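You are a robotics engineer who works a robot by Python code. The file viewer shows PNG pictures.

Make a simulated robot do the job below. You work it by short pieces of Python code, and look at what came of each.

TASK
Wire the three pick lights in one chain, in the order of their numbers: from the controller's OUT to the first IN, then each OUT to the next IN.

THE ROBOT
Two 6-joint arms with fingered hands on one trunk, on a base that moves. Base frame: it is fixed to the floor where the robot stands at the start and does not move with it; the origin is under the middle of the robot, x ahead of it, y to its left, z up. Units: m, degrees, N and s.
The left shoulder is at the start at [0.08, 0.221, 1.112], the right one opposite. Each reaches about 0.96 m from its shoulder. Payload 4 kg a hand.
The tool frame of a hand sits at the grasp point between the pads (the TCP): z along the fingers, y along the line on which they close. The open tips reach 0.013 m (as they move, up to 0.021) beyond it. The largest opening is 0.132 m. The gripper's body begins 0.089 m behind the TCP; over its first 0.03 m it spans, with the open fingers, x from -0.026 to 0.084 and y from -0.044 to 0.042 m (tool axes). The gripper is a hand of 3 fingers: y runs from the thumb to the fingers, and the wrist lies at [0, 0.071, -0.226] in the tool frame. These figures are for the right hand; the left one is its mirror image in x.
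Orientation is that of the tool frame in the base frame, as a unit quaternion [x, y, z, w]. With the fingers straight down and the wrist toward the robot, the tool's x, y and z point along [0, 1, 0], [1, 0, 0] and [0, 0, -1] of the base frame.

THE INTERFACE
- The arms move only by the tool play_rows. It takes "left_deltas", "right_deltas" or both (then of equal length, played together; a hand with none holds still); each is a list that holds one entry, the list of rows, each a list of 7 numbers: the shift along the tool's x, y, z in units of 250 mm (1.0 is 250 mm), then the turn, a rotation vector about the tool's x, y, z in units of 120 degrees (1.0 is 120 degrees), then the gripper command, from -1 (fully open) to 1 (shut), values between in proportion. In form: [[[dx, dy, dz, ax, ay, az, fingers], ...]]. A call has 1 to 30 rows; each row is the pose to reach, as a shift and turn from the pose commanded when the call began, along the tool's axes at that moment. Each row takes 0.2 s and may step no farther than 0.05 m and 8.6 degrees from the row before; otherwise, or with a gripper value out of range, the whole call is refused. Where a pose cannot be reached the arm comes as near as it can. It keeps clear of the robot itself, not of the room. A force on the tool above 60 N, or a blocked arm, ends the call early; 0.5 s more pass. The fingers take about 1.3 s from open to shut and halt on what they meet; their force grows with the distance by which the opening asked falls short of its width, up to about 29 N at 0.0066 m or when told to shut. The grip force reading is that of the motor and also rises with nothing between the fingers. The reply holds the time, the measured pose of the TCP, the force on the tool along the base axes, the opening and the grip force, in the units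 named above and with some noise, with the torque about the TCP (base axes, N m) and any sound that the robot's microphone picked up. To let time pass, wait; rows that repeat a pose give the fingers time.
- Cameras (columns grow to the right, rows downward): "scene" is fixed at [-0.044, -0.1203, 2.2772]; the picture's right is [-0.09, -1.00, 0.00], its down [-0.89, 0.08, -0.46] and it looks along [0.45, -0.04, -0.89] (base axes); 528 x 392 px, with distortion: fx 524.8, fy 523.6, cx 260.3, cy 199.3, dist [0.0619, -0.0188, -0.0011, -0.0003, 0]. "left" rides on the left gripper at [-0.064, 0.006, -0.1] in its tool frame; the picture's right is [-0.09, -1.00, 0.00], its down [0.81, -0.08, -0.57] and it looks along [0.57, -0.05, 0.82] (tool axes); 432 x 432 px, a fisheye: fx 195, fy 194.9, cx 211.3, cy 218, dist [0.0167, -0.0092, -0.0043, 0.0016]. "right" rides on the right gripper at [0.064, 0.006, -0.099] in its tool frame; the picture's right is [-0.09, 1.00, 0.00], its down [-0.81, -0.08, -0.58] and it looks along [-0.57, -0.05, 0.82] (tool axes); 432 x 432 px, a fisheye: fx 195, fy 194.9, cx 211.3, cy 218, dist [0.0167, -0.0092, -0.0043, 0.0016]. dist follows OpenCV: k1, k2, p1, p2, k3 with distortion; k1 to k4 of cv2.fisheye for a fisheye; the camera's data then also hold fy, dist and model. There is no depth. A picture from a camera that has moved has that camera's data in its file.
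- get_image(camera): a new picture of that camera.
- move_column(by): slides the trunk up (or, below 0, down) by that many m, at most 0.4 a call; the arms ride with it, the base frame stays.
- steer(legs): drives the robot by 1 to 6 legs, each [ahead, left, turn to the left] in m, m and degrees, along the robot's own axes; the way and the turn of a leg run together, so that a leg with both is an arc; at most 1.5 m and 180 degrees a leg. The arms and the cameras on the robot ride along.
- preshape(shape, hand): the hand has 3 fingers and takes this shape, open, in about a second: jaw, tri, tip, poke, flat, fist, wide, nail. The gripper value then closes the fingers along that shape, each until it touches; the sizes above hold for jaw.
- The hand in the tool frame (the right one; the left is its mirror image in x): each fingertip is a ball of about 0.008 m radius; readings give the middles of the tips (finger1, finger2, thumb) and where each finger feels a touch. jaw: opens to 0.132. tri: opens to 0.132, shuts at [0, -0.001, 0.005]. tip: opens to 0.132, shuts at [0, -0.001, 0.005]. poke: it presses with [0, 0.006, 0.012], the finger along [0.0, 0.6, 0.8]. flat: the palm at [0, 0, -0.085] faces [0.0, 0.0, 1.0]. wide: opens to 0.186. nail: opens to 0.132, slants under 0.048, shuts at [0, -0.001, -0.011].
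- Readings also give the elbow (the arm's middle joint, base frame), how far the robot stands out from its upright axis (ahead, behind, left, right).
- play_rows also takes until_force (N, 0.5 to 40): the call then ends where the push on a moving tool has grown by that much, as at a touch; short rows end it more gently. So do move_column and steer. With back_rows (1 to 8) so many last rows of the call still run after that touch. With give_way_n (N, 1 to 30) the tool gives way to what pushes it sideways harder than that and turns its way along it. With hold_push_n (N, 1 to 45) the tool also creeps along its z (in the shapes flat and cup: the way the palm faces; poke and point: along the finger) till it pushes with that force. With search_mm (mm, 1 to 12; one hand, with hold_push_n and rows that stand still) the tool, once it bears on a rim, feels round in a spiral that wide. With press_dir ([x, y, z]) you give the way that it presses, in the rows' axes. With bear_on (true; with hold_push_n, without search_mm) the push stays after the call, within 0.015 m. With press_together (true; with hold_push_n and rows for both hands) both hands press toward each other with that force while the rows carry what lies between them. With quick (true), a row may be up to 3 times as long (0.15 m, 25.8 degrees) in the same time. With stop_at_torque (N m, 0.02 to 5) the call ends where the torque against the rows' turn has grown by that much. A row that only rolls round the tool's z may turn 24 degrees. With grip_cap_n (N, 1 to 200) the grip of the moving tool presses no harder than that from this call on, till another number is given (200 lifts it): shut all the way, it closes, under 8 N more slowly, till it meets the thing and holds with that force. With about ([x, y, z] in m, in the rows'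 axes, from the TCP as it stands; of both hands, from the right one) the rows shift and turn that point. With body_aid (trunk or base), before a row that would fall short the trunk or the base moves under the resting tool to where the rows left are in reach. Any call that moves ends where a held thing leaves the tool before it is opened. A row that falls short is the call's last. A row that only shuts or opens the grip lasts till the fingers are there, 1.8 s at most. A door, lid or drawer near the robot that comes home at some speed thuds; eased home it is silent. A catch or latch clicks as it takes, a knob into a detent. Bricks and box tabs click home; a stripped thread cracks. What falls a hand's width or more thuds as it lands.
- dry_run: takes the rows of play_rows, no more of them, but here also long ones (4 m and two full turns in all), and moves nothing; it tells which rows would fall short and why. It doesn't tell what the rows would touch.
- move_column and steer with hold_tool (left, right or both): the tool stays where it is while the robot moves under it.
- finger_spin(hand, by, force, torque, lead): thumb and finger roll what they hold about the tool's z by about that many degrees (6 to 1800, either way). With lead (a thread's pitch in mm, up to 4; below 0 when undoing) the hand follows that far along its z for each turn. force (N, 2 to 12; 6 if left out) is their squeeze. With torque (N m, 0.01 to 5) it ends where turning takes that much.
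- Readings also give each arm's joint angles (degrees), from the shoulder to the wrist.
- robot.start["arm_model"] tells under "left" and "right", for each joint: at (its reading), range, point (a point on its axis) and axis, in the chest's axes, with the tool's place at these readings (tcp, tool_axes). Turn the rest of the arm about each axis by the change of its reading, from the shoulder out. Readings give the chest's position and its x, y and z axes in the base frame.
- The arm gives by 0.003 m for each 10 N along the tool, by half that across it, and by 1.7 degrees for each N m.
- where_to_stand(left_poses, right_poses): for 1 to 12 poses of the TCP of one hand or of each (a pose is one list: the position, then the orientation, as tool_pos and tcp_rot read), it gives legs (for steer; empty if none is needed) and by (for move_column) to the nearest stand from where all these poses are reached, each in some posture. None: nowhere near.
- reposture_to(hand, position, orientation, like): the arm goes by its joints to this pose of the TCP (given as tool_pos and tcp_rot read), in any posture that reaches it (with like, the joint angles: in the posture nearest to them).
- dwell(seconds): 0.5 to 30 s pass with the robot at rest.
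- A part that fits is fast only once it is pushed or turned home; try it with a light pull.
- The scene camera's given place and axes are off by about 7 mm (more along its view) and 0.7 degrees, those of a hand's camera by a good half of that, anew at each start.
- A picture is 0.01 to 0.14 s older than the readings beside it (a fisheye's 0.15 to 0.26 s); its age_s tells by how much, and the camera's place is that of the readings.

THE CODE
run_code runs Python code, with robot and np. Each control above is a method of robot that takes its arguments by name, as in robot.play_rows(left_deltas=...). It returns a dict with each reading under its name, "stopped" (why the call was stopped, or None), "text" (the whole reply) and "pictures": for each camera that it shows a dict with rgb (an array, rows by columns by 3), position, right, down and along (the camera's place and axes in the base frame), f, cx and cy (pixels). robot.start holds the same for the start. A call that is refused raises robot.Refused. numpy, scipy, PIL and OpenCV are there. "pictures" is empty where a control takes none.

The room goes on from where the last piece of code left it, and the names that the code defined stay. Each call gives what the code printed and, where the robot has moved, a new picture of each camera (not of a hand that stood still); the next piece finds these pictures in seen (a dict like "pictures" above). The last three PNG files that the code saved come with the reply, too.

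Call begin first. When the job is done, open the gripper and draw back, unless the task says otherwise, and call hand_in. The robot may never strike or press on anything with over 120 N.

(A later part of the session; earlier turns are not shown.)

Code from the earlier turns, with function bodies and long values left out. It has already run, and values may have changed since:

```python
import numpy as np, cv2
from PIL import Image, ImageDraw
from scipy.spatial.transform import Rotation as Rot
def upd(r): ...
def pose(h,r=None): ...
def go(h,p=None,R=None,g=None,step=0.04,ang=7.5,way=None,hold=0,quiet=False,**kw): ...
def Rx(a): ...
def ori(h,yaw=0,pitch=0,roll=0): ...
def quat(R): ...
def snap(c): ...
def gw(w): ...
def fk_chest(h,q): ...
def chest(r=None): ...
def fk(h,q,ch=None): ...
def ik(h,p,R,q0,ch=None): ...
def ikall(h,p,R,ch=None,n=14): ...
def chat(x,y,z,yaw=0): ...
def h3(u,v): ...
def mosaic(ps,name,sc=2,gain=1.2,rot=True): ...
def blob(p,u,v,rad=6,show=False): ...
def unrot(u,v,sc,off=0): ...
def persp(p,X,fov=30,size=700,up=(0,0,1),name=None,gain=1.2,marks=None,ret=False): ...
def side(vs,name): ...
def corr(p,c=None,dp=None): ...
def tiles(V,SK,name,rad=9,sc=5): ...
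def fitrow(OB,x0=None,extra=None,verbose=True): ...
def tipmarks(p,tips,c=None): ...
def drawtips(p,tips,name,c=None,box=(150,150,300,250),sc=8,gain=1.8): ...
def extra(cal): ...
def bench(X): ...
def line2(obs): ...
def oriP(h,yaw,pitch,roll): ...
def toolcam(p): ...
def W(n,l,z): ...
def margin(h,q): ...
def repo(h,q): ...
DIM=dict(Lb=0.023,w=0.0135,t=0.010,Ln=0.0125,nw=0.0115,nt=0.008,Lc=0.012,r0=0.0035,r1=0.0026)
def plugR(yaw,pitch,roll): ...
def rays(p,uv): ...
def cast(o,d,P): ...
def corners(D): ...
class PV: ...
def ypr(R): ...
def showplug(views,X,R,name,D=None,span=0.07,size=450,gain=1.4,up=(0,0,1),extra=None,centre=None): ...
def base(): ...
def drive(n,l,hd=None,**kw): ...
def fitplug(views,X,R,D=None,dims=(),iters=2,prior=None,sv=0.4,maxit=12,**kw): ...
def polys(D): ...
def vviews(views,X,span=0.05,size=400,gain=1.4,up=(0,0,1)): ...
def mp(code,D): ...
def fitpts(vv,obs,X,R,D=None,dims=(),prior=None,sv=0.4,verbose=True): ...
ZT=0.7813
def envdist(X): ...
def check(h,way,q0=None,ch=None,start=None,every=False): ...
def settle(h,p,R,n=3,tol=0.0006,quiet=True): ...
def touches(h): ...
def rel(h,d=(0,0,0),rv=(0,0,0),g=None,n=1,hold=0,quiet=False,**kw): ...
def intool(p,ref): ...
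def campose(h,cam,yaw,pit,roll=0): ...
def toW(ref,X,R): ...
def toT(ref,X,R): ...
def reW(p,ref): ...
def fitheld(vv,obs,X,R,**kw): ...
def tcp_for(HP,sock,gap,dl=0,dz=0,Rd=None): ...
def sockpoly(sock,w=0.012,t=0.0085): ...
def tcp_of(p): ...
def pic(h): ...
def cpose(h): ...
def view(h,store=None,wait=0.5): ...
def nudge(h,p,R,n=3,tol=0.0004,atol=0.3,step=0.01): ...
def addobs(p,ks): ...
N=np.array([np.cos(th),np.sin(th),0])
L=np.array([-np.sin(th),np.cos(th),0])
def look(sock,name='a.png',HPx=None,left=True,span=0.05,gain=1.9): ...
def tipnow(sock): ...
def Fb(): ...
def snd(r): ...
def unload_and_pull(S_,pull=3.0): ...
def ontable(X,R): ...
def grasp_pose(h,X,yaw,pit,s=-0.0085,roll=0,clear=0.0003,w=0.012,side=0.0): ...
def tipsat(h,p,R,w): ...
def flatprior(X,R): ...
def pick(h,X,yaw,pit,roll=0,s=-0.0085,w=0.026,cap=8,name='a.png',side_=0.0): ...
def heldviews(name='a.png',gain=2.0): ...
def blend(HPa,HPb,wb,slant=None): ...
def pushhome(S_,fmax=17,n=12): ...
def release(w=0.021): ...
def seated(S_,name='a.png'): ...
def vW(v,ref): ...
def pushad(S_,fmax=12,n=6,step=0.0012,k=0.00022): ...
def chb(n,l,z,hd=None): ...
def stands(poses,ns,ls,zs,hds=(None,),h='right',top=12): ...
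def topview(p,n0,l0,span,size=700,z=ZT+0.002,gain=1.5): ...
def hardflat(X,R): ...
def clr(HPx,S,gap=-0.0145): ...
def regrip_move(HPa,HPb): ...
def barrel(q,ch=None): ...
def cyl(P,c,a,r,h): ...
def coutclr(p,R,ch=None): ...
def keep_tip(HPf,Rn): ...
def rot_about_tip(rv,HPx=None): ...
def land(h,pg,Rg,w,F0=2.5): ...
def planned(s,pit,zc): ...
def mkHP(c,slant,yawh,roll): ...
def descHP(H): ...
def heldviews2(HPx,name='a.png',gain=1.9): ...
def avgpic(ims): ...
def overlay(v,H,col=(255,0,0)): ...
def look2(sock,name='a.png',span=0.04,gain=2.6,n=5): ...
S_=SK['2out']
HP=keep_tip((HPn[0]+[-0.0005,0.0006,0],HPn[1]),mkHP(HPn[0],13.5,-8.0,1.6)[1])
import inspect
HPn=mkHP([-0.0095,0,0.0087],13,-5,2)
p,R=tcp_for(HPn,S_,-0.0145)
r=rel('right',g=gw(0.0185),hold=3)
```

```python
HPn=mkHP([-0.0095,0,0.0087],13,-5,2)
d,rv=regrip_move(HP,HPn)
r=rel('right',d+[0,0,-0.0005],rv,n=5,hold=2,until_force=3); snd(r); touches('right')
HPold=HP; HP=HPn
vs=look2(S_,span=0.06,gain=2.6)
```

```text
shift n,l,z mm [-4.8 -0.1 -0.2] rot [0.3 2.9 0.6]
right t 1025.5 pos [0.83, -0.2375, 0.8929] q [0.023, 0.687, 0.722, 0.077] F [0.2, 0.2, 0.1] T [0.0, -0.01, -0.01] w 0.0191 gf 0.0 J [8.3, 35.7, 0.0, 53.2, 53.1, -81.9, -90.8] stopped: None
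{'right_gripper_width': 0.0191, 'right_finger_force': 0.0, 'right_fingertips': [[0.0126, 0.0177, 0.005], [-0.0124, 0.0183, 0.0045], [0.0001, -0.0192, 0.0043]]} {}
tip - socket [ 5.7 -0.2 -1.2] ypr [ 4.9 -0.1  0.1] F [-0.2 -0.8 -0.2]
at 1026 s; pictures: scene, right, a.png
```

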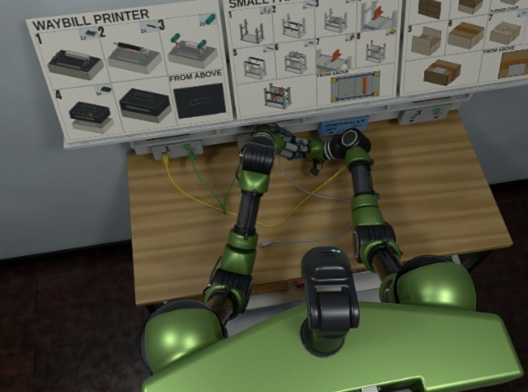

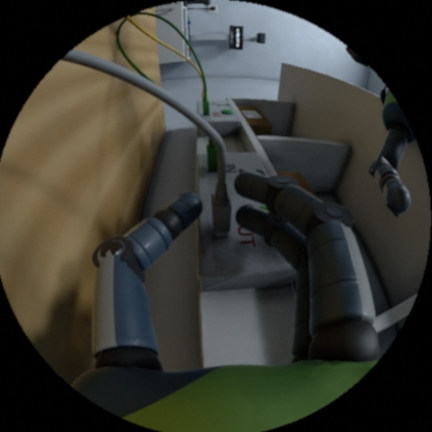

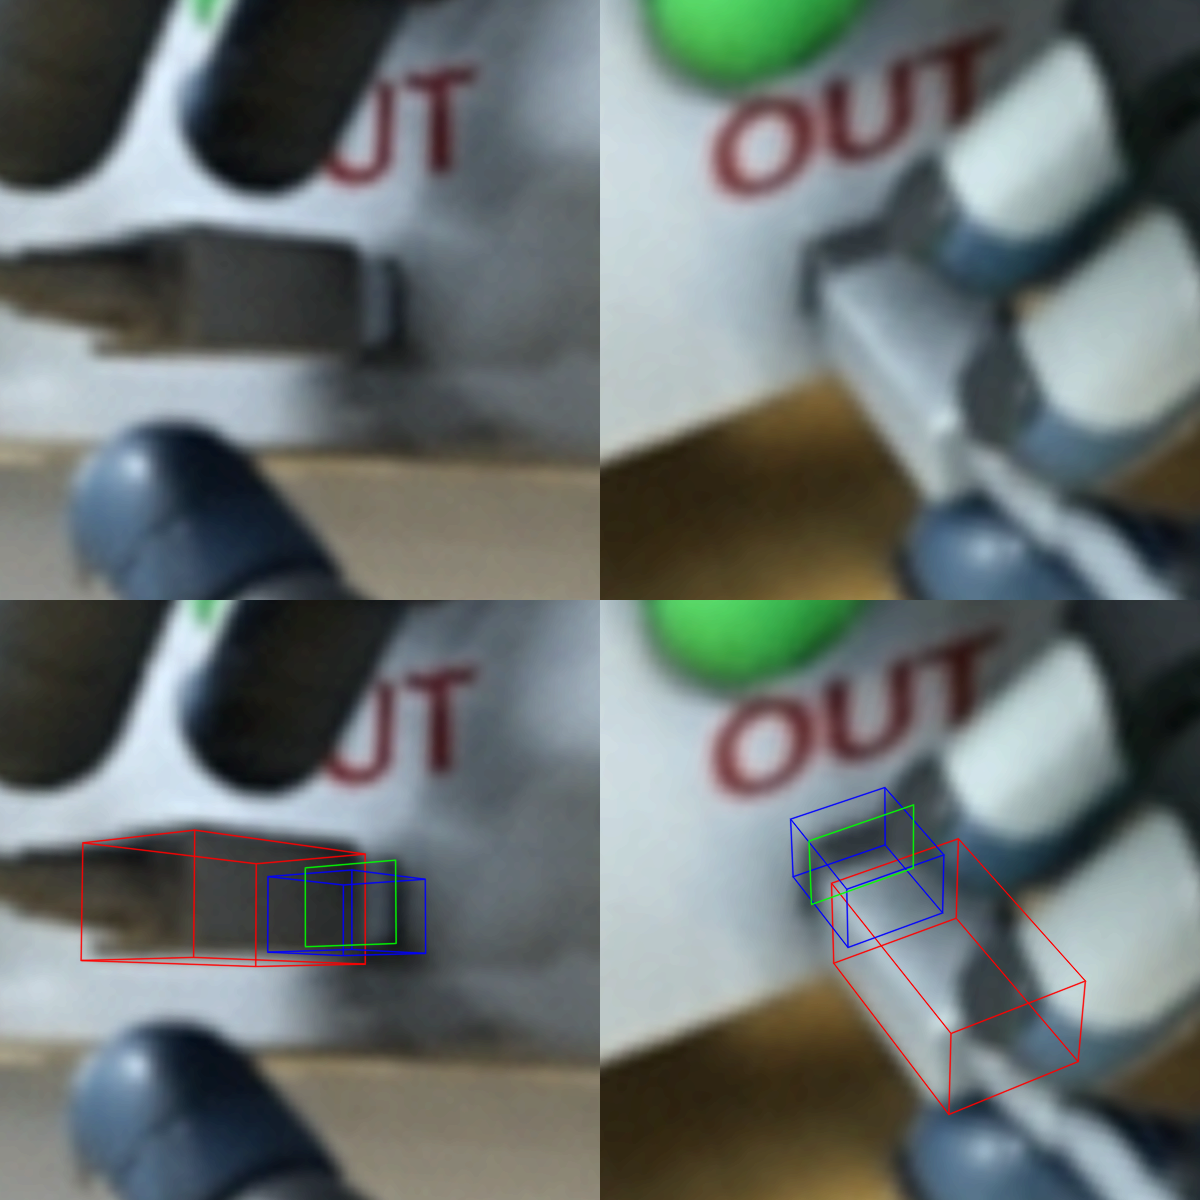

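```python
rel('right',[0,0,0.0006],hold=2,quiet=True)
r=rel('right',g=1.0,hold=3,grip_cap_n=5); snd(r); touches('right'); print(Fb(),tipnow(S_))
f=Fb(); 
if abs(f[2])>1.2 or abs(f[1])>1.2:
    rel('right',np.clip(f[1]*0.0002,-0.0008,0.0008)*L+[0,0,np.clip(f[2]*0.0002,-0.0008,0.0008)],n=2,hold=3,quiet=True); print(Fb())
r=rel('right',g=1.0,hold=3,grip_cap_n=18); snd(r); touches('right'); print(Fb(),tipnow(S_))
vs=look2(S_,span=0.06,gain=2.6)
```

```text
right t 1028.1 pos [0.8299, -0.2391, 0.8927] q [0.024, 0.687, 0.722, 0.077] F [-0.1, -0.9, -0.9] T [0.01, 0.01, -0.02] w 0.0031 gf 5.2 J [8.4, 35.7, 0.0, 53.2, 53.1, -82.0, -90.8] stopped: None
{'right_gripper_width': 0.0031, 'right_finger_force': 5.2, 'right_fingertips': [[0.0115, 0.0106, 0.0057], [-0.0116, 0.0116, 0.0062], [-0.0002, -0.0125, 0.0052]], 'right_touch': [[0.0114, 0.0056, 0.0059], [-0.0102, 0.0066, 0.0062], [0.0002, -0.005, 0.0047]]} {}
[-0.2 -0.9 -0.9] (array([ 6.8369, -0.3633,  0.2918]), array([ 4.9, -0.2,  0.2]))
right t 1029.0 pos [0.83, -0.2389, 0.8925] q [0.025, 0.687, 0.722, 0.077] F [-0.5, -0.2, -0.3] T [-0.01, 0.02, 0.01] w 0.0034 gf 18.0 J [8.4, 35.7, 0.0, 53.2, 53.1, -82.0, -90.8] stopped: None
{'right_gripper_width': 0.0034, 'right_finger_force': 18.0, 'right_fingertips': [[0.0126, 0.0103, 0.0048], [-0.0116, 0.0116, 0.0062], [0.0, -0.011, 0.004]], 'right_touch': [[0.0107, 0.0048, 0.005], [-0.011, 0.0061, 0.0051], [0.0006, -0.0047, 0.0048]]} {}
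[-0.5 -0.2 -0.3] (array([ 6.835 , -0.2435,  0.0948]), array([ 4.9, -0.2,  0.2]))
tip - socket [ 6.8 -0.2  0.2] ypr [ 4.9 -0.2  0.2] F [ 0.1 -0.2  0.3]
at 1030 s; pictures: scene, right, a.png
```

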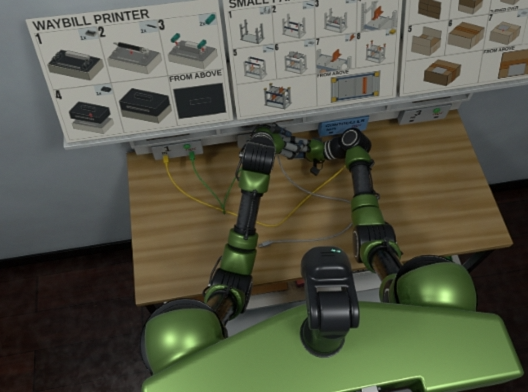

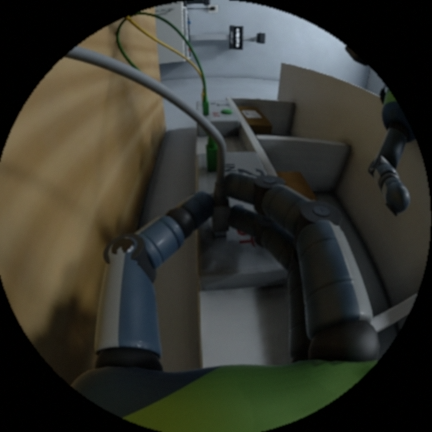

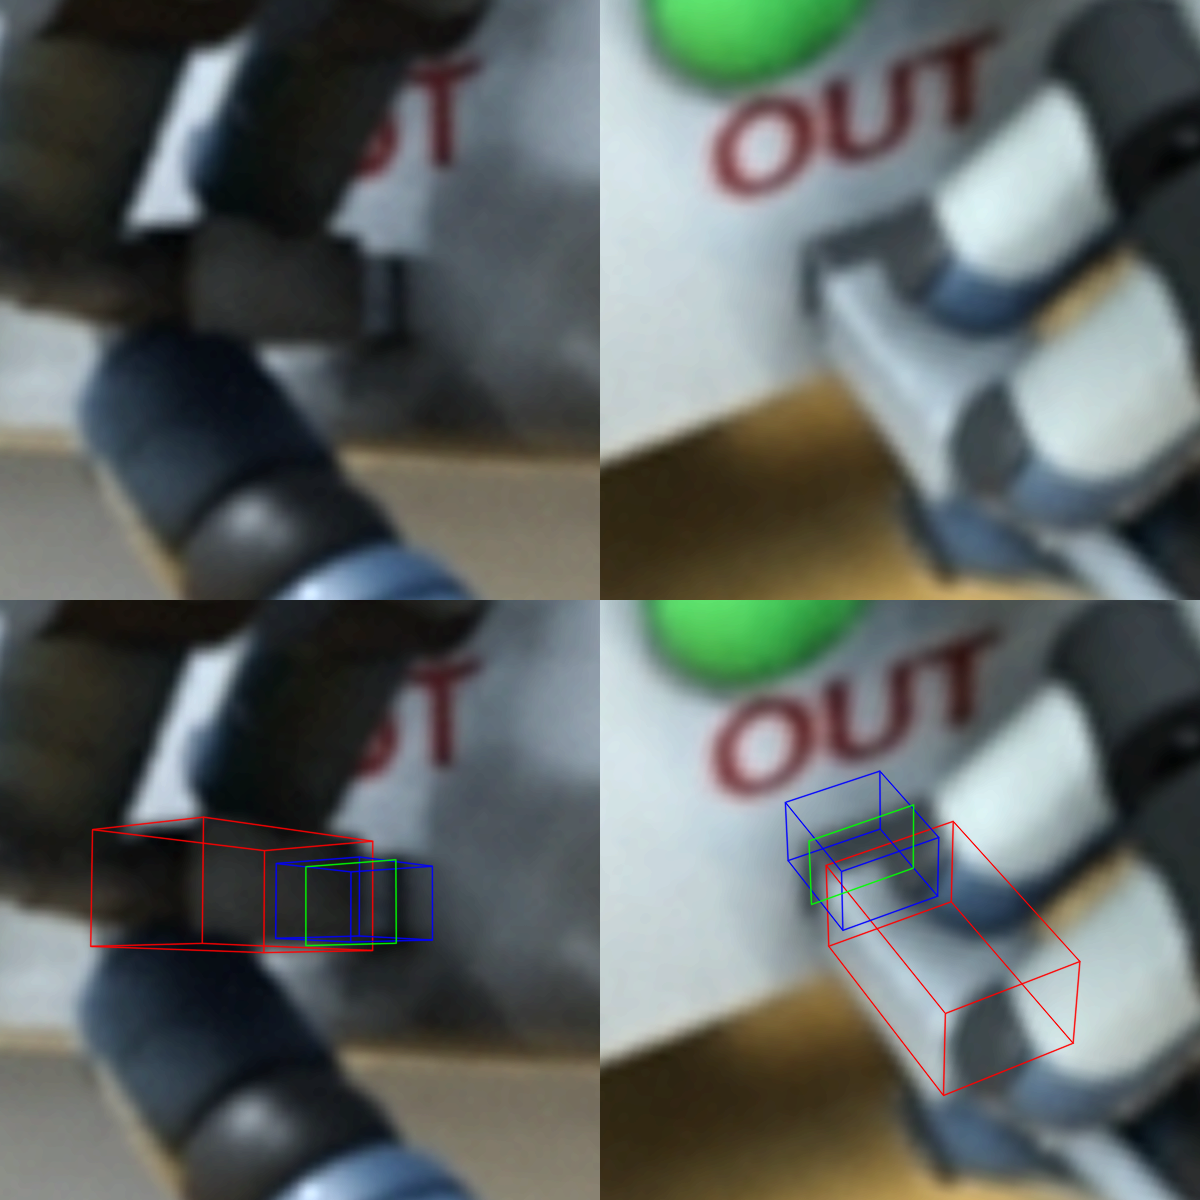

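```python
sn=pushad(S_,fmax=21,n=12); print('snapped',sn); touches('right')
vs=look2(S_,span=0.06,gain=2.6)
```

```text
[ 6.9 -0.   0.6] [ 4.9 -0.3  0.2] [-3.2 -0.4 -0.2] [0.04, 0.04, 0.01] 18.4 None
[ 7.7  0.5 -1.2] [ 5.  -0.2  0.2] [-6.6 -1.3 -0.3] [0.01, 0.01, 0.02] 18.0 None
[ 8.   0.4 -1.3] [ 5.  -0.2  0.2] [-7.3 -1.6 -0.7] [0.0, -0.02, -0.02] 18.4 None
[ 7.  -0.5  0.5] [ 5.1 -0.2  0.2] [-9.  -0.6  0.4] [0.02, 0.05, 0.06] 18.1 None
[ 8.3 -0.3  0.4] [ 5.2 -0.2  0.2] [-10.8  -1.3   0.4] [-0.01, -0.03, 0.07] 18.0 None
[ 8.1 -0.8 -0.3] [ 5.2 -0.2  0.3] [-12.5  -1.3   0.9] [0.01, -0.03, 0.01] 18.2 None
[10.2 -0.  -0.8] [ 5.2 -0.2  0.2] [-8.7 -0.6  0.1] [-0.04, 0.04, 0.02] 17.8 None
[12.3  0.1  0.8] [ 5.2 -0.3  0.2] [-10.5  -0.2   0.2] [-0.02, 0.03, 0.13] 18.0 None
   >> heard: snap
[13.7 -0.6  0.5] [ 5.2 -0.1  0.1] [-8.7 -0.2 -0.4] [-0.03, -0.02, 0.06] 18.6 None
snapped True
{'right_gripper_width': 0.0034, 'right_finger_force': 18.6, 'right_fingertips': [[0.0119, 0.011, 0.0045], [-0.0114, 0.0122, 0.0058], [0.0, -0.0097, 0.0039]], 'right_touch': [[0.0109, 0.0052, 0.005], [-0.0113, 0.0058, 0.0051], [0.0001, -0.0053, 0.0048]]} {}
tip - socket [13.8 -0.6  0.5] ypr [ 5.2 -0.2  0.1] F [-9.2  0.3 -0.3]
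at 1041 s; pictures: scene, right, a.png
```

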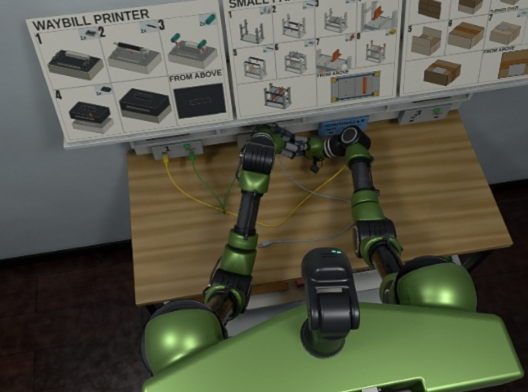

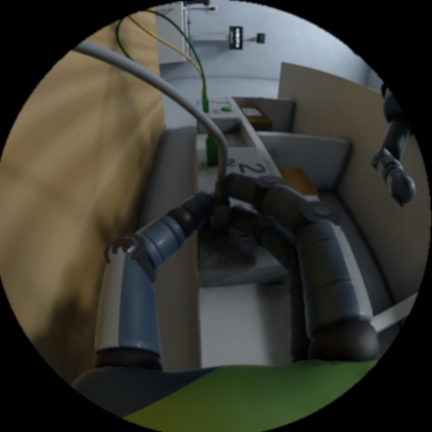

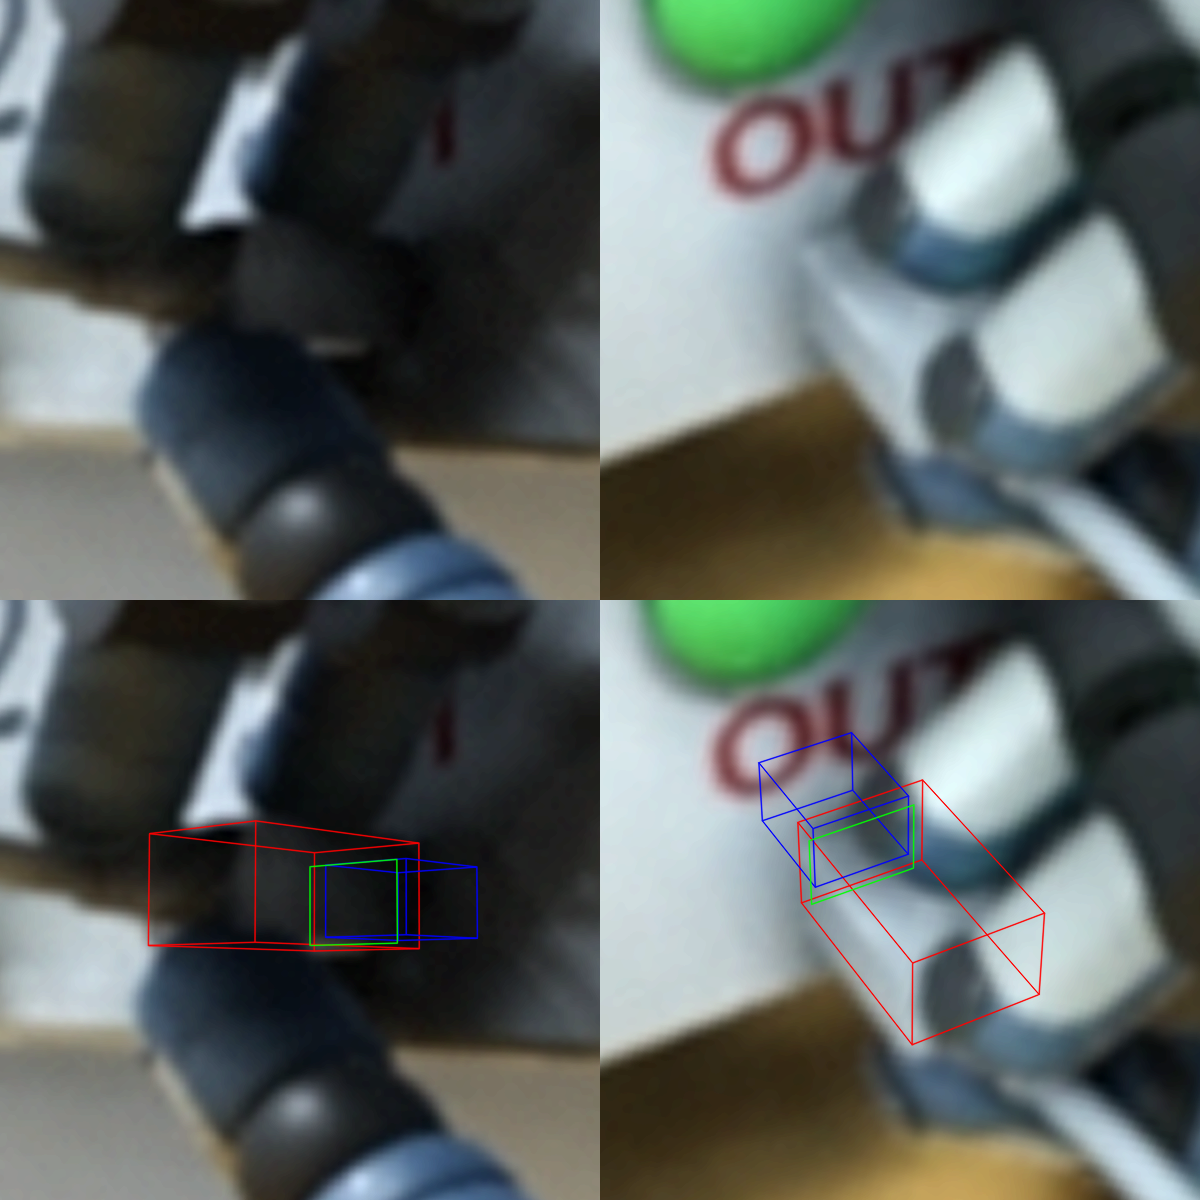

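```python
pushad(S_,fmax=13,n=2,step=0.0008)
unload_and_pull(S_); touches('right')
```

```text
[14.1 -0.5  0.5] [ 5.3 -0.2  0.1] [-11.6   0.2  -0.6] [-0.01, 0.0, 0.03] 18.0 None
[14.1 -0.5  0.5] [ 5.3 -0.2  0.1] [-12.2  -0.6  -0.4] [-0.04, 0.0, 0.09] 18.4 None
unloaded [13.7784 -0.5448  0.5512] [-6.6 -1.6  0.4]
pull [13.5598 -0.5099  0.797 ] [-3.9 -0.3 -0.1]
pull [12.9423  0.008   1.3144] [-1.9 -0.5 -0.1]
pull [12.7544 -0.1236  1.4414] [ 2.3 -1.4  0.4]
pull [12.6406 -0.3651 -0.1018] [4.4 0.3 0.1]
rest [11.2596 -1.7666  1.1344] [-0.6  1.5 -1.1]
{'right_gripper_width': 0.0034, 'right_finger_force': 17.9, 'right_fingertips': [[0.0119, 0.011, 0.0045], [-0.0114, 0.0122, 0.0058], [0.0003, -0.0109, 0.0033]], 'right_touch': [[0.0117, 0.005, 0.005], [-0.0111, 0.006, 0.0046], [-0.0005, -0.005, 0.0048]]} {}
at 1050 s; pictures: scene
```

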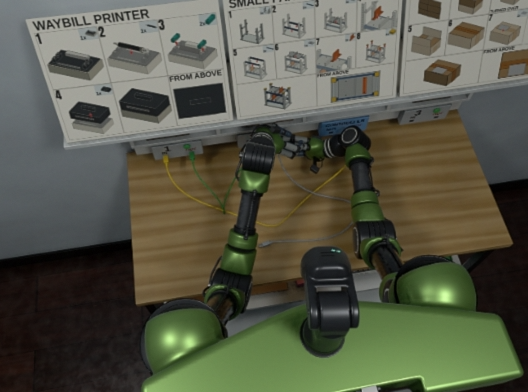

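```python
p,R=pose('right')
for dn,dl,dz in [(0,0,0),(-0.006,-0.003,0),(-0.012,-0.012,0),(-0.02,-0.025,0),(-0.025,-0.035,0),(-0.05,-0.035,0)]:
    print(dn,dl,coutclr(p+dn*N+dl*L+[0,0,dz],R))
for i in range(4):
    if Fb()[0]<-3.0: break
    rel('right',0.001*N,hold=2,quiet=True)
print(Fb())
r=rel('right',g=gw(0.021),hold=2); snd(r); touches('right')
r=rel('right',-0.007*N-0.003*L,hold=1,until_force=4,quiet=True); print(Fb(),r['stopped'])
r=rel('right',-0.018*N-0.030*L,n=4,until_force=4,quiet=True); print(Fb(),r['stopped']); snd(r)
seated(S_)
```

```text
0 0 {'q': [8.0, 38.0, 49.0, 53.0, -81.0, -93.0], 'e': 0.0, 'wrist': [-0.08, 0.031, 0.95], 'barrel': np.float64(18.2), 'j6': np.float64(36.2)}
-0.006 -0.003 {'q': [9.0, 37.0, 51.0, 53.0, -81.0, -92.0], 'e': 0.0, 'wrist': [-0.086, 0.028, 0.95], 'barrel': np.float64(20.7), 'j6': np.float64(37.7)}
-0.012 -0.012 {'q': [9.0, 36.0, 53.0, 53.0, -83.0, -92.0], 'e': 0.0, 'wrist': [-0.092, 0.019, 0.95], 'barrel': np.float64(23.9), 'j6': np.float64(36.0)}
-0.02 -0.025 {'q': [11.0, 34.0, 55.0, 53.0, -84.0, -92.0], 'e': 0.0, 'wrist': [-0.1, 0.006, 0.95], 'barrel': np.float64(32.5), 'j6': np.float64(34.3)}
-0.025 -0.035 {'q': [12.0, 34.0, 56.0, 53.0, -85.0, -92.0], 'e': 0.0, 'wrist': [-0.105, -0.004, 0.95], 'barrel': np.float64(39.9), 'j6': np.float64(32.9)}
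-0.05 -0.035 {'q': [12.0, 29.0, 65.0, 53.0, -88.0, -90.0], 'e': 0.0, 'wrist': [-0.13, -0.004, 0.95], 'barrel': np.float64(61.6), 'j6': np.float64(53.8)}
[-3.8  1.3  0.6]
right t 1053.5 pos [0.8368, -0.2383, 0.8916] q [0.021, 0.687, 0.722, 0.079] F [-0.1, 1.0, -0.5] T [-0.01, -0.01, -0.01] w 0.0226 gf 0.0 J [8.4, 37.3, 0.0, 50.4, 53.2, -81.2, -92.1] stopped: None
{'right_gripper_width': 0.0226, 'right_finger_force': 0.0, 'right_fingertips': [[0.0119, 0.0191, 0.0052], [-0.0118, 0.018, 0.0052], [0.0009, -0.02, 0.0036]]} {}
[ 0.  -0.6  0.9] None
[-0.6  0.2  0.2] None
at 1057 s; pictures: scene, right, a.png
```

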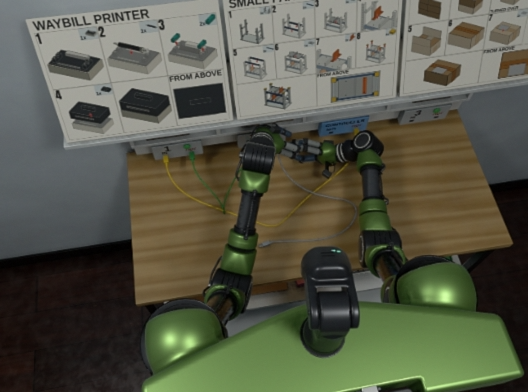

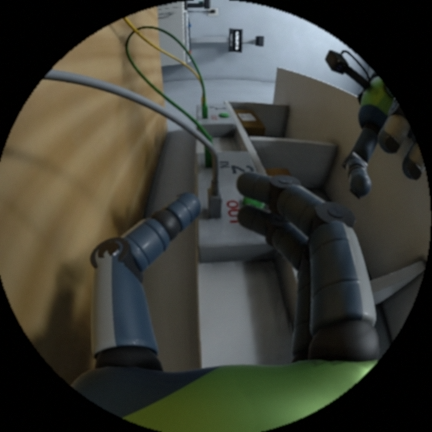

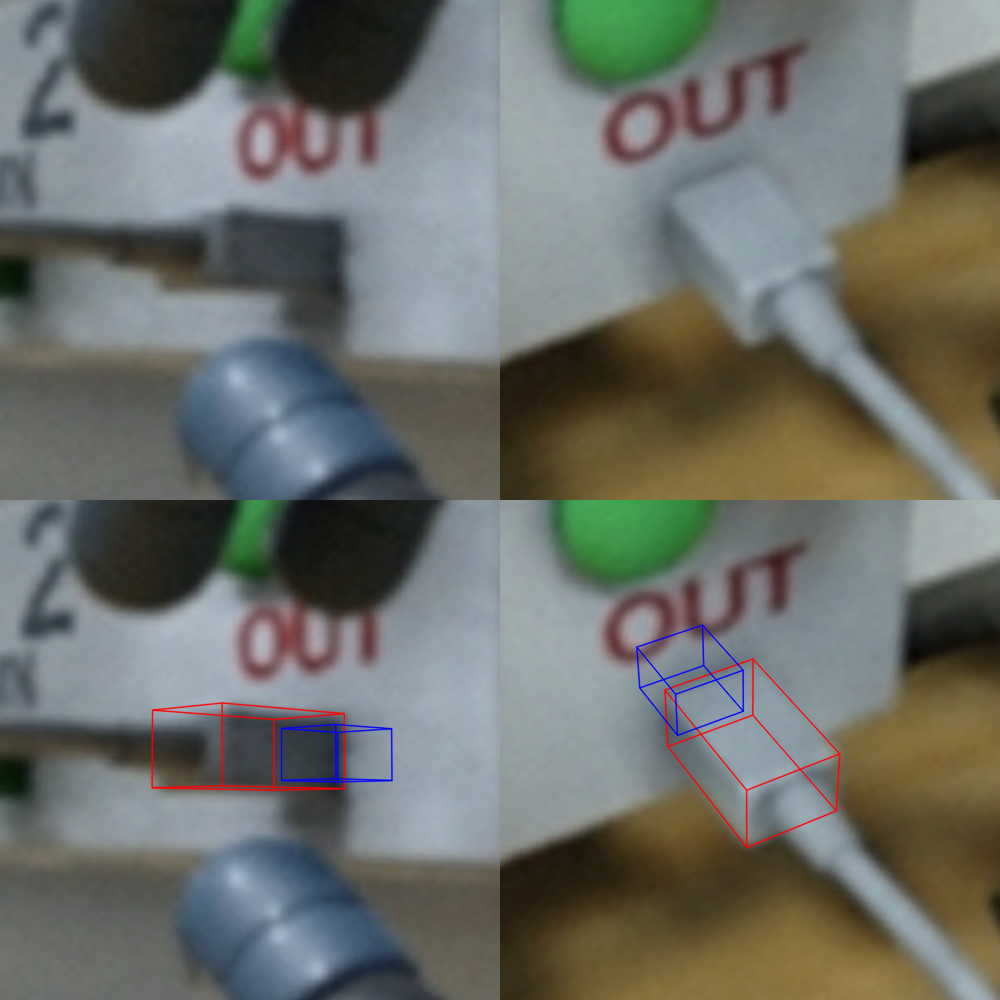

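```python
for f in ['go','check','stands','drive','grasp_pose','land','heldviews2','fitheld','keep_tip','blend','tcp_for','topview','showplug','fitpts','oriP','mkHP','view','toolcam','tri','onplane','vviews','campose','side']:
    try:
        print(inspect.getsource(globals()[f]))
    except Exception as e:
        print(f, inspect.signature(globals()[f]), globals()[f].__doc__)
pl,Rl=pose('left'); print(bench(pl), chest()[0], base())
```

```text
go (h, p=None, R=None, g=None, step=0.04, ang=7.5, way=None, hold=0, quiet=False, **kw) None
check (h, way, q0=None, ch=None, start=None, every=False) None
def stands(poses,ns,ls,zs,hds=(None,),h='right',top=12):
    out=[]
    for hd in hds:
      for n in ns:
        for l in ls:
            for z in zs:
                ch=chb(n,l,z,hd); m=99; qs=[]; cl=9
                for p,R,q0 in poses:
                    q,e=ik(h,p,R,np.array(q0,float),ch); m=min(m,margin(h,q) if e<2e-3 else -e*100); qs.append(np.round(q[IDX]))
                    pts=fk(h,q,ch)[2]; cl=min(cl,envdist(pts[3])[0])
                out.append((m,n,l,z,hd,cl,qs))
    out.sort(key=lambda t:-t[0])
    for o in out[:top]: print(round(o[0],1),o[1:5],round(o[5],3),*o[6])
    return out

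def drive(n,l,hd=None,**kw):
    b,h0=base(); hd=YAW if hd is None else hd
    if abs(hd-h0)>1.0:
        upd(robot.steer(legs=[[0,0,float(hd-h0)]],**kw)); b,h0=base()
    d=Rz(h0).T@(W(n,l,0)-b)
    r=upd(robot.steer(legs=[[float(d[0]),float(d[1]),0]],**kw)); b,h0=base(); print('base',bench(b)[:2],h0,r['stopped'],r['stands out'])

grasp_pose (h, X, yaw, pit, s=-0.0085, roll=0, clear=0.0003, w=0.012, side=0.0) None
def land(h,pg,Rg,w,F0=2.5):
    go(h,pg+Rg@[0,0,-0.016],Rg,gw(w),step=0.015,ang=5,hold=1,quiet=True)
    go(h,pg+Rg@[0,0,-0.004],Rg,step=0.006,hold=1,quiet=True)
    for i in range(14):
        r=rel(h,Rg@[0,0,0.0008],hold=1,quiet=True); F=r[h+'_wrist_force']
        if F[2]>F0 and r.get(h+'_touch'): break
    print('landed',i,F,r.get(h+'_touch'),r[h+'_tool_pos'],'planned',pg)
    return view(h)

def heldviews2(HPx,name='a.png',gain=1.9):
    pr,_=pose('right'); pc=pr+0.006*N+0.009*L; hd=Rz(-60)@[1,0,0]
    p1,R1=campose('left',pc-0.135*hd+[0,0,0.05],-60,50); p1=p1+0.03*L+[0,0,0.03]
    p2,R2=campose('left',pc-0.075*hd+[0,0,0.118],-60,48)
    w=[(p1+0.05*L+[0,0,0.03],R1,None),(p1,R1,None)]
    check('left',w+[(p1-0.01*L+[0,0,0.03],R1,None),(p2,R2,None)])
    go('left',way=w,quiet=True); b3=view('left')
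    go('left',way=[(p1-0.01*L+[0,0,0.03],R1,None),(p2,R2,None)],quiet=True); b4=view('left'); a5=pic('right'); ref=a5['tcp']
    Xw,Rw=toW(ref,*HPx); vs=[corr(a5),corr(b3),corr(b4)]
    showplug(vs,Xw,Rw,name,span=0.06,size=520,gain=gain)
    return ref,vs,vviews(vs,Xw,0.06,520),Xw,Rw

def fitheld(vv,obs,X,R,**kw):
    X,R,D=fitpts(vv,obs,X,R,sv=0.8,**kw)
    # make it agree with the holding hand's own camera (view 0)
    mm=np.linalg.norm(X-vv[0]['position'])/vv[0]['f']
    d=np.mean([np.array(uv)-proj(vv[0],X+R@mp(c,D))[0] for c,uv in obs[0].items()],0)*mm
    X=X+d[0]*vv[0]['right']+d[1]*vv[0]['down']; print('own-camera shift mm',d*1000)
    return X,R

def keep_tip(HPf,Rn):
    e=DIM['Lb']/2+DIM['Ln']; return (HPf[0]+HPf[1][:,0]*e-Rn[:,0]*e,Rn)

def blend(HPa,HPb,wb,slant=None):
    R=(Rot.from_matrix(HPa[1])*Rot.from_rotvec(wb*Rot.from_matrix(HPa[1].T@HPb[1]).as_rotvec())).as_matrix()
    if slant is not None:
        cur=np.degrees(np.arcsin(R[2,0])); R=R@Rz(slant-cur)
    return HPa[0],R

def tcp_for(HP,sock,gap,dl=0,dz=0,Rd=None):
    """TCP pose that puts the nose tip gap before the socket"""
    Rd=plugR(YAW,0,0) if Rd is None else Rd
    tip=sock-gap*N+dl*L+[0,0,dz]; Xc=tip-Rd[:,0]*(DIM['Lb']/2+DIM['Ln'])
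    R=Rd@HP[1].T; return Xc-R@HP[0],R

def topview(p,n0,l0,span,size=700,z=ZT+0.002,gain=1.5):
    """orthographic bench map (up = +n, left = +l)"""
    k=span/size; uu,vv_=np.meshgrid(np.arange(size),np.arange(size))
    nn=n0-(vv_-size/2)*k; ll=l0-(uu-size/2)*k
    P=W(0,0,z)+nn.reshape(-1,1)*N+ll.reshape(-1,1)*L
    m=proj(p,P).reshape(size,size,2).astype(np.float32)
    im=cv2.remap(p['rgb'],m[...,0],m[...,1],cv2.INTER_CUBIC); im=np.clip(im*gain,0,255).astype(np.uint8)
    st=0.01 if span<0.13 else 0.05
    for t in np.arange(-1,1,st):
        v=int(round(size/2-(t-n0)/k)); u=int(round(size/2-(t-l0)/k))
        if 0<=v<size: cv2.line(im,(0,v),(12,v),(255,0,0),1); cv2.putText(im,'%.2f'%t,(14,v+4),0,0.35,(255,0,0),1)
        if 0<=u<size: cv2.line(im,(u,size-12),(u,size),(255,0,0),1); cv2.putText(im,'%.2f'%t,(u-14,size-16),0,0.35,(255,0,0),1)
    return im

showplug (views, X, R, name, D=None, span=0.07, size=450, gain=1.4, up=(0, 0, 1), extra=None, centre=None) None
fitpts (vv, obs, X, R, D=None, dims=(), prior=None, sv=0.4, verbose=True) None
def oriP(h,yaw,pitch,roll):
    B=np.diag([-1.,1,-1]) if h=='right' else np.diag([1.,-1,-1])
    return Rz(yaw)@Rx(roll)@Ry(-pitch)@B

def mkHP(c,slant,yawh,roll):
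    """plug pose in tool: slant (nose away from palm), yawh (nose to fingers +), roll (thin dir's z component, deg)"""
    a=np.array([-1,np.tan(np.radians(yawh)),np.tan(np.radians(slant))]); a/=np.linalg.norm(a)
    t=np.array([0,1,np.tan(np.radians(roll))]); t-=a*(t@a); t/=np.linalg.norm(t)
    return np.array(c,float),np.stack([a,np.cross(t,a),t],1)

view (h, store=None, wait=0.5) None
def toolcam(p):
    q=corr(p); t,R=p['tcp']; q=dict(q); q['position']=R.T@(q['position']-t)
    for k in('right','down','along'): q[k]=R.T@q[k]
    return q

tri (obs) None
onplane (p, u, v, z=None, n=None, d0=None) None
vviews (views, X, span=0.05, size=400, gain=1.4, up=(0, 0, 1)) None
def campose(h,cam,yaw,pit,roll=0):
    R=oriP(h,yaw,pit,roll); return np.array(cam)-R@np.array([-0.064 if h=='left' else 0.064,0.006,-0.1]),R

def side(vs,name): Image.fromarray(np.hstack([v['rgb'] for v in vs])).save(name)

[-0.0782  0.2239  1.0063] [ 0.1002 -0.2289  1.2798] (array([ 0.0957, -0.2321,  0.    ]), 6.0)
at 1057 s; pictures: none, as the robot has not moved
```

```python
pl,Rl=pose('left')
wl=[(pl-0.07*N+0.08*L,Rl,None),(W(-0.21,0.55,1.0),oriP('left',-60,50,0),None)]
check('left',wl)
go('left',way=wl)
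pr,Rr=pose('right'); print(bench(pr))
b=bench(pr); ch=chb(-0.761,0.325,1.32)
wr=[(pr-0.03*N-0.03*L,Rr,None),(W(-0.12,0.15,0.885),oriP('right',65,8,68),None),(W(-0.19,0.12,0.875),oriP('right',48,12,53),None),(W(-0.22,0.12,0.875),oriP('right',55,10,20),None)]
print(Rot.from_matrix(Rr@oriP('right',82,0,90).T).as_rotvec(degrees=True))
check('right',wr,ch=ch,every=True)
```

```text
rows 10 end q [  20.   10.  128.   33.  -85. -143.] margin 18.529 @8; ikerr -0.000 @8; jump -6.455 @1; wrist 0.122 ledge@0; elbow 0.192 table@1; fore 0.213 ledge@0; tcp 0.102 face@0; cam 0.115 ledge@0;
left t 1059.4 pos [0.6256, 0.0406, 0.9996] q [0.787, -0.45, 0.366, 0.211] F [-0.7, -0.7, -0.1] T [0.01, -0.01, -0.02] w 0.0302 gf 0.2 J [19.8, 9.8, 0.0, 128.5, 32.5, -84.9, -142.7] stopped: None
[-0.046   0.2203  0.8928]
[  5.7458  -1.806  -89.965 ]
0 [ 12.  35.  47.  54. -82. -99.]
1 [ 14.  32.  52.  54. -84. -99.]
2 [  14.   37.   46.   51.  -87. -105.]
3 [  14.   42.   38.   48.  -89. -112.]
4 [  13.   48.   28.   45.  -89. -119.]
5 [  13.   57.   12.   41.  -86. -128.]
6 [  12.   58.   12.   37.  -87. -131.]
7 [  11.   59.   12.   33.  -87. -134.]
8 [  10.   60.   12.   28.  -88. -137.]
9 [   9.   61.   12.   24.  -88. -141.]
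10 [   8.   62.   12.   20.  -89. -145.]
11 [   6.   63.   12.   16.  -89. -149.]
12 [   7.   62.   12.   16.  -91. -147.]
13 [   9.   66.    2.   16.  -87. -148.]
14 [  10.   65.    2.   16.  -89. -147.]
15 [  11.   63.    2.   16.  -91. -146.]
16 [  10.   64.    2.   13.  -91. -147.]
17 [   8.   64.    2.   10.  -91. -148.]
18 [   7.   65.    2.    6.  -91. -148.]
19 [   5.   65.    2.    2.  -91. -147.]
20 [   3.   65.    2.   -3.  -92. -146.]
rows 21 end q [   3.   65.    2.   -3.  -92. -146.] margin 0.000 @14; ikerr -0.893 @20; jump -15.528 @5; wrist -0.022 face@11; elbow 0.216 ledge@20; fore 0.051 ledge@11; tcp 0.061 face@0; cam 0.074 face@11;
at 1059 s; pictures: scene, left
```

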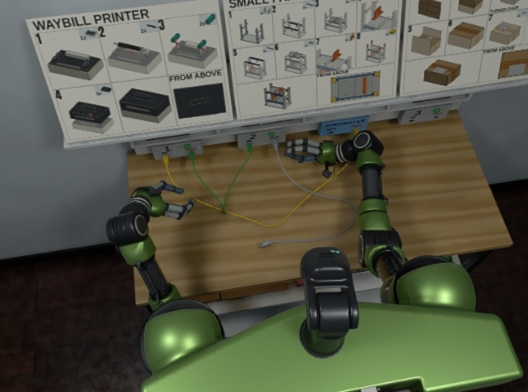

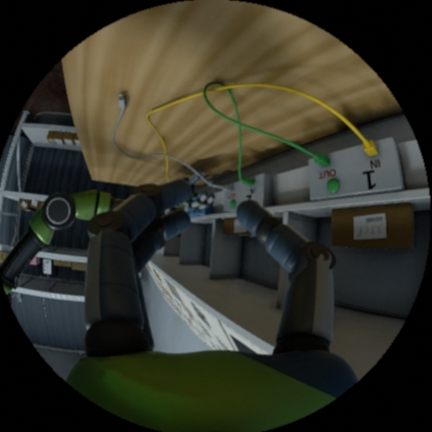

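```python
wr=[(pr-0.035*N-0.025*L,Rr,None),(W(-0.135,0.16,0.885),oriP('right',22,12,72),None),(W(-0.20,0.14,0.875),oriP('right',48,12,53),None),(W(-0.25,0.16,0.875),oriP('right',75,10,20),None)]
check('right',wr,ch=ch,every=True)
```

```text
0 [ 12.  34.  49.  54. -82. -99.]
1 [ 13.  31.  54.  53. -85. -98.]
2 [ 14.  31.  57.  48. -89. -99.]
3 [  14.   31.   59.   43.  -94. -100.]
4 [  14.   32.   61.   38.  -98. -103.]
5 [  14.   32.   64.   32. -102. -105.]
6 [  13.   32.   66.   29. -104. -110.]
7 [  13.   31.   68.   26. -106. -115.]
8 [  12.   30.   71.   22. -107. -120.]
9 [  11.   29.   74.   19. -108. -124.]
10 [  10.   28.   78.   16. -109. -129.]
11 [   8.   26.   83.   13. -109. -133.]
12 [   6.   23.   89.   10. -108. -137.]
13 [   4.   21.   94.    7. -106. -141.]
14 [   2.   18.   99.    5. -104. -145.]
15 [   0.   15.  104.    2. -102. -149.]
16 [  -2.   12.  109.   -0. -100. -153.]
rows 17 end q [  -2.   12.  109.   -0. -100. -153.] margin 5.531 @10; ikerr -0.000 @5; jump -8.586 @0; wrist 0.077 ledge@11; elbow 0.224 table@13; fore 0.172 ledge@8; tcp 0.063 face@0; cam 0.078 table@0;
at 1059 s; pictures: none, as the robot has not moved
```

```python
r=go('right',pr-0.035*N-0.025*L,Rr,until_force=6)
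upd(robot.move_column(by=float(1.32-chest()[0][2]),hold_tool='both'))
wr=[(W(-0.14,0.16,0.885),oriP('right',22,12,72),None),(W(-0.21,0.14,0.875),oriP('right',48,12,53),None),(W(-0.26,0.16,0.885),oriP('right',75,10,20),None)]
check('right',wr)
r=go('right',way=wr); snd(r)
sc=snap('scene')
Image.fromarray(topview(sc,-0.22,0.15,0.7,size=800)).save('a.png')
```

```text
right t 1062.0 pos [0.7828, -0.299, 0.8939] q [0.021, 0.687, 0.722, 0.078] F [-0.1, -0.4, 0.3] T [-0.01, 0.0, 0.0] w 0.0226 gf 0.0 J [15.1, 27.6, 0.0, 66.8, 53.3, -90.7, -90.7] stopped: None
rows 15 end q [  -1.   11.  113.   -0. -102. -153.] margin 3.652 @8; ikerr -0.000 @8; jump -5.563 @9; wrist 0.081 ledge@9; elbow 0.220 table@11; fore 0.180 ledge@6; tcp 0.094 table@8; cam 0.086 table@0;
right t 1067.0 pos [0.6094, -0.353, 0.8866] q [-0.584, 0.789, 0.19, -0.038] F [-0.4, 0.2, 0.1] T [-0.03, -0.01, -0.01] w 0.0226 gf 0.1 J [-0.5, 10.6, 0.0, 113.9, -0.3, -102.7, -153.3] stopped: None
at 1067 s; pictures: scene, right, a.png
```

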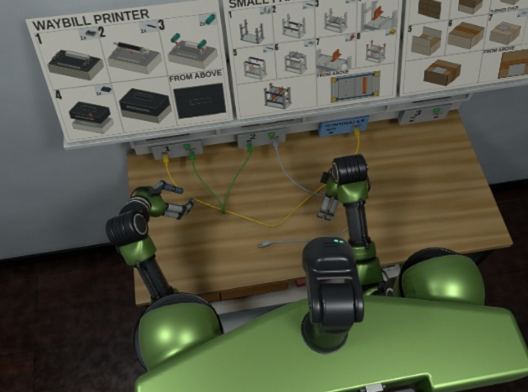

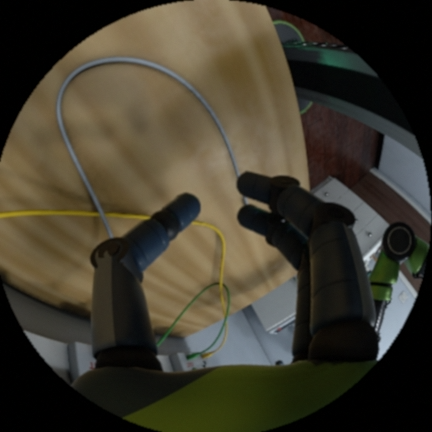

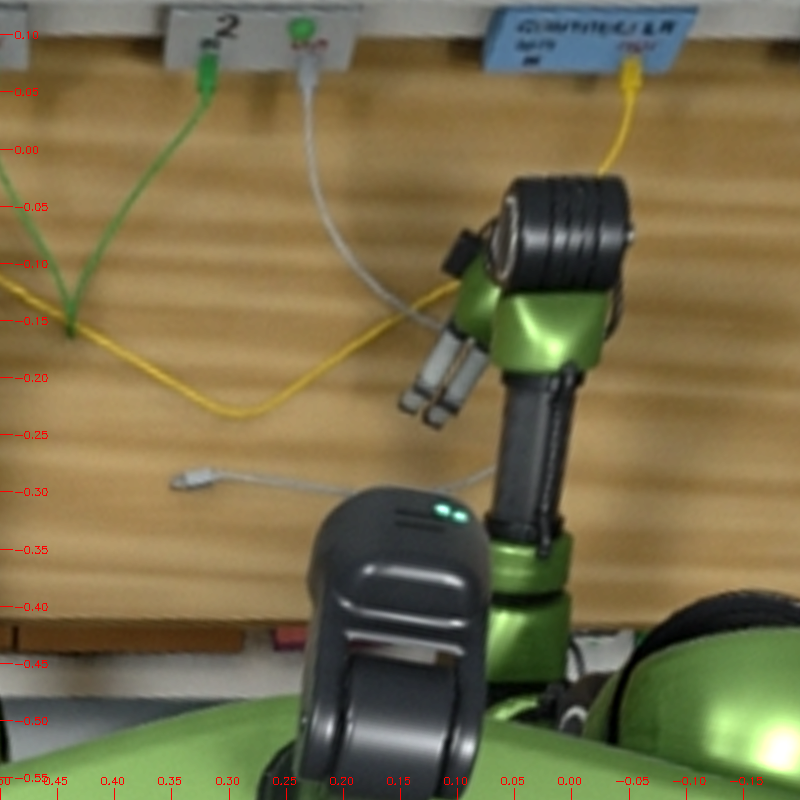

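```python
X0=W(-0.29,0.332,ZT+0.007)
pg,Rg=grasp_pose('right',X0,108,6.5,s=-0.003)
q0=[0,10,0,110,0,-100,-160]
out=stands([(pg,Rg,q0),(pg+[0,0,0.12],Rg,q0)],[-0.76,-0.80,-0.84],[0.15,0.2,0.25,0.325,0.4],[1.28,1.32,1.36,1.40])
```

```text
28.1 (-0.76, 0.15, 1.4, None) 0.317 [ -47.   17.   74.  -21.  -56. -137.] [ -47.   18.   92.  -18.  -74. -144.]
26.2 (-0.76, 0.15, 1.36, None) 0.284 [ -47.   17.   81.  -19.  -62. -140.] [ -47.   20.   96.  -17.  -80. -146.]
25.6 (-0.8, 0.15, 1.4, None) 0.336 [ -44.   22.   67.  -19.  -52. -140.] [ -44.   23.   86.  -16.  -71. -146.]
24.5 (-0.76, 0.15, 1.32, None) 0.251 [ -47.   17.   87.  -18.  -68. -142.] [ -47.   23.  100.  -17.  -85. -148.]
24.0 (-0.8, 0.15, 1.36, None) 0.303 [ -44.   21.   74.  -17.  -59. -142.] [ -44.   24.   90.  -15.  -77. -148.]
23.5 (-0.76, 0.2, 1.4, None) 0.315 [ -43.   11.   82.  -17.  -56. -143.] [ -43.   13.   99.  -15.  -75. -149.]
23.5 (-0.84, 0.15, 1.4, None) 0.357 [ -41.   28.   58.  -18.  -48. -142.] [ -41.   27.   78.  -14.  -68. -149.]
22.8 (-0.76, 0.15, 1.28, None) 0.22 [ -47.   18.   92.  -18.  -74. -144.] [ -47.   25.  103.  -17.  -91. -149.]
22.4 (-0.8, 0.15, 1.32, None) 0.271 [ -44.   22.   80.  -16.  -65. -144.] [ -44.   26.   94.  -15.  -82. -150.]
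22.0 (-0.84, 0.15, 1.36, None) 0.323 [ -41.   27.   66.  -16.  -55. -145.] [ -41.   29.   83.  -14.  -73. -150.]
21.9 (-0.76, 0.2, 1.36, None) 0.28 [ -43.   11.   89.  -16.  -63. -145.] [ -43.   15.  104.  -14.  -81. -150.]
21.0 (-0.8, 0.15, 1.28, None) 0.241 [ -44.   23.   86.  -16.  -71. -146.] [ -44.   29.   96.  -15.  -88. -151.]
at 1067 s; pictures: none, as the robot has not moved
```

```python
drive(-0.795,0.18,hd=base()[1],hold_tool='both')
upd(robot.move_column(by=float(1.34-chest()[0][2]),hold_tool='both'))
ph=pg+Rg@[0,0,-0.06]
wr=[(W(-0.28,0.26,0.885),oriP('right',95,8,8),None),(ph,Rg,None)]
check('right',wr)
r=go('right',way=wr,g=gw(0.04)) if False else go('right',way=wr)
a=view('right')
showplug([corr(a)],X0,plugR(108,0,90),'a.png',span=0.10,size=600,gain=1.6,up=N)
```

```text
base [-0.7939  0.1877] 6.1 None [0.642, 0.29, 0.55, 0.31]
rows 7 end q [ -40.   17.   94.  -14.  -73. -150.] margin 20.853 @0; ikerr -0.000 @2; jump -4.541 @6; wrist 0.164 ledge@0; elbow 0.262 table@0; fore 0.257 table@6; tcp 0.075 table@6; cam 0.154 table@6;
right t 1073.7 pos [0.5669, -0.1947, 0.8573] q [0.808, -0.587, -0.046, -0.032] F [-0.5, 0.9, 0.0] T [0.02, 0.01, 0.01] w 0.0226 gf 0.0 J [-40.4, 16.7, 0.0, 95.2, -13.9, -73.8, -149.9] stopped: None
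at 1074 s; pictures: scene, right, a.png
```

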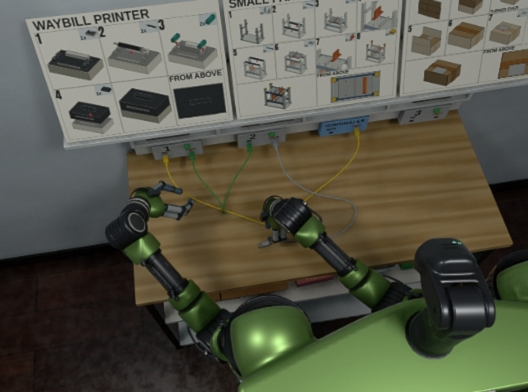

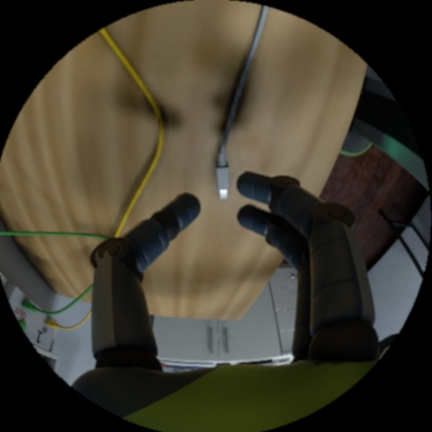

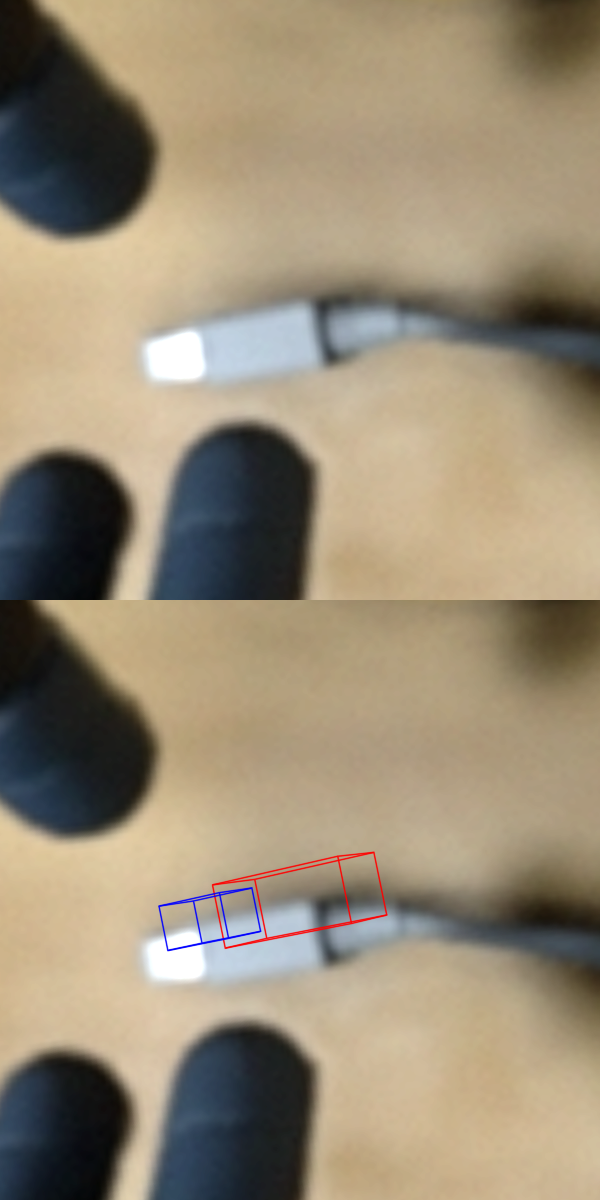

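```python
X1=X0-0.0075*N+0.005*L; yw=105.5
pg,Rg=grasp_pose('right',X1,yw,6.5,s=-0.003)
go('right',pg+Rg@[0,0,-0.03],Rg,gw(0.03),step=0.015)
a=view('right')
# left camera: from the far-left side, low
cam=X1+0.10*L+0.03*N+[0,0,0.13]
p1,R1=campose('left',cam,-100,15)
print(bench(p1),bench(pose('left')[0]),bench(p1+R1@[0,.071,-.226]))
b=pic('left')
showplug([corr(a),corr(b)],X1,plugR(yw,0,90),'a.png',span=0.08,size=600,gain=1.6,up=N)
```

```text
right t 1075.9 pos [0.5574, -0.184, 0.8256] q [0.795, -0.604, -0.045, -0.032] F [-0.3, 0.6, 0.2] T [-0.03, 0.0, -0.01] w 0.03 gf 0.0 J [-42.3, 15.7, 0.0, 91.2, -17.0, -70.1, -144.4] stopped: None
[-0.2845  0.3507  0.8383] [-0.2085  0.5522  1.    ] [-0.3379  0.4257  1.0566]
at 1076 s; pictures: scene, right, a.png
```

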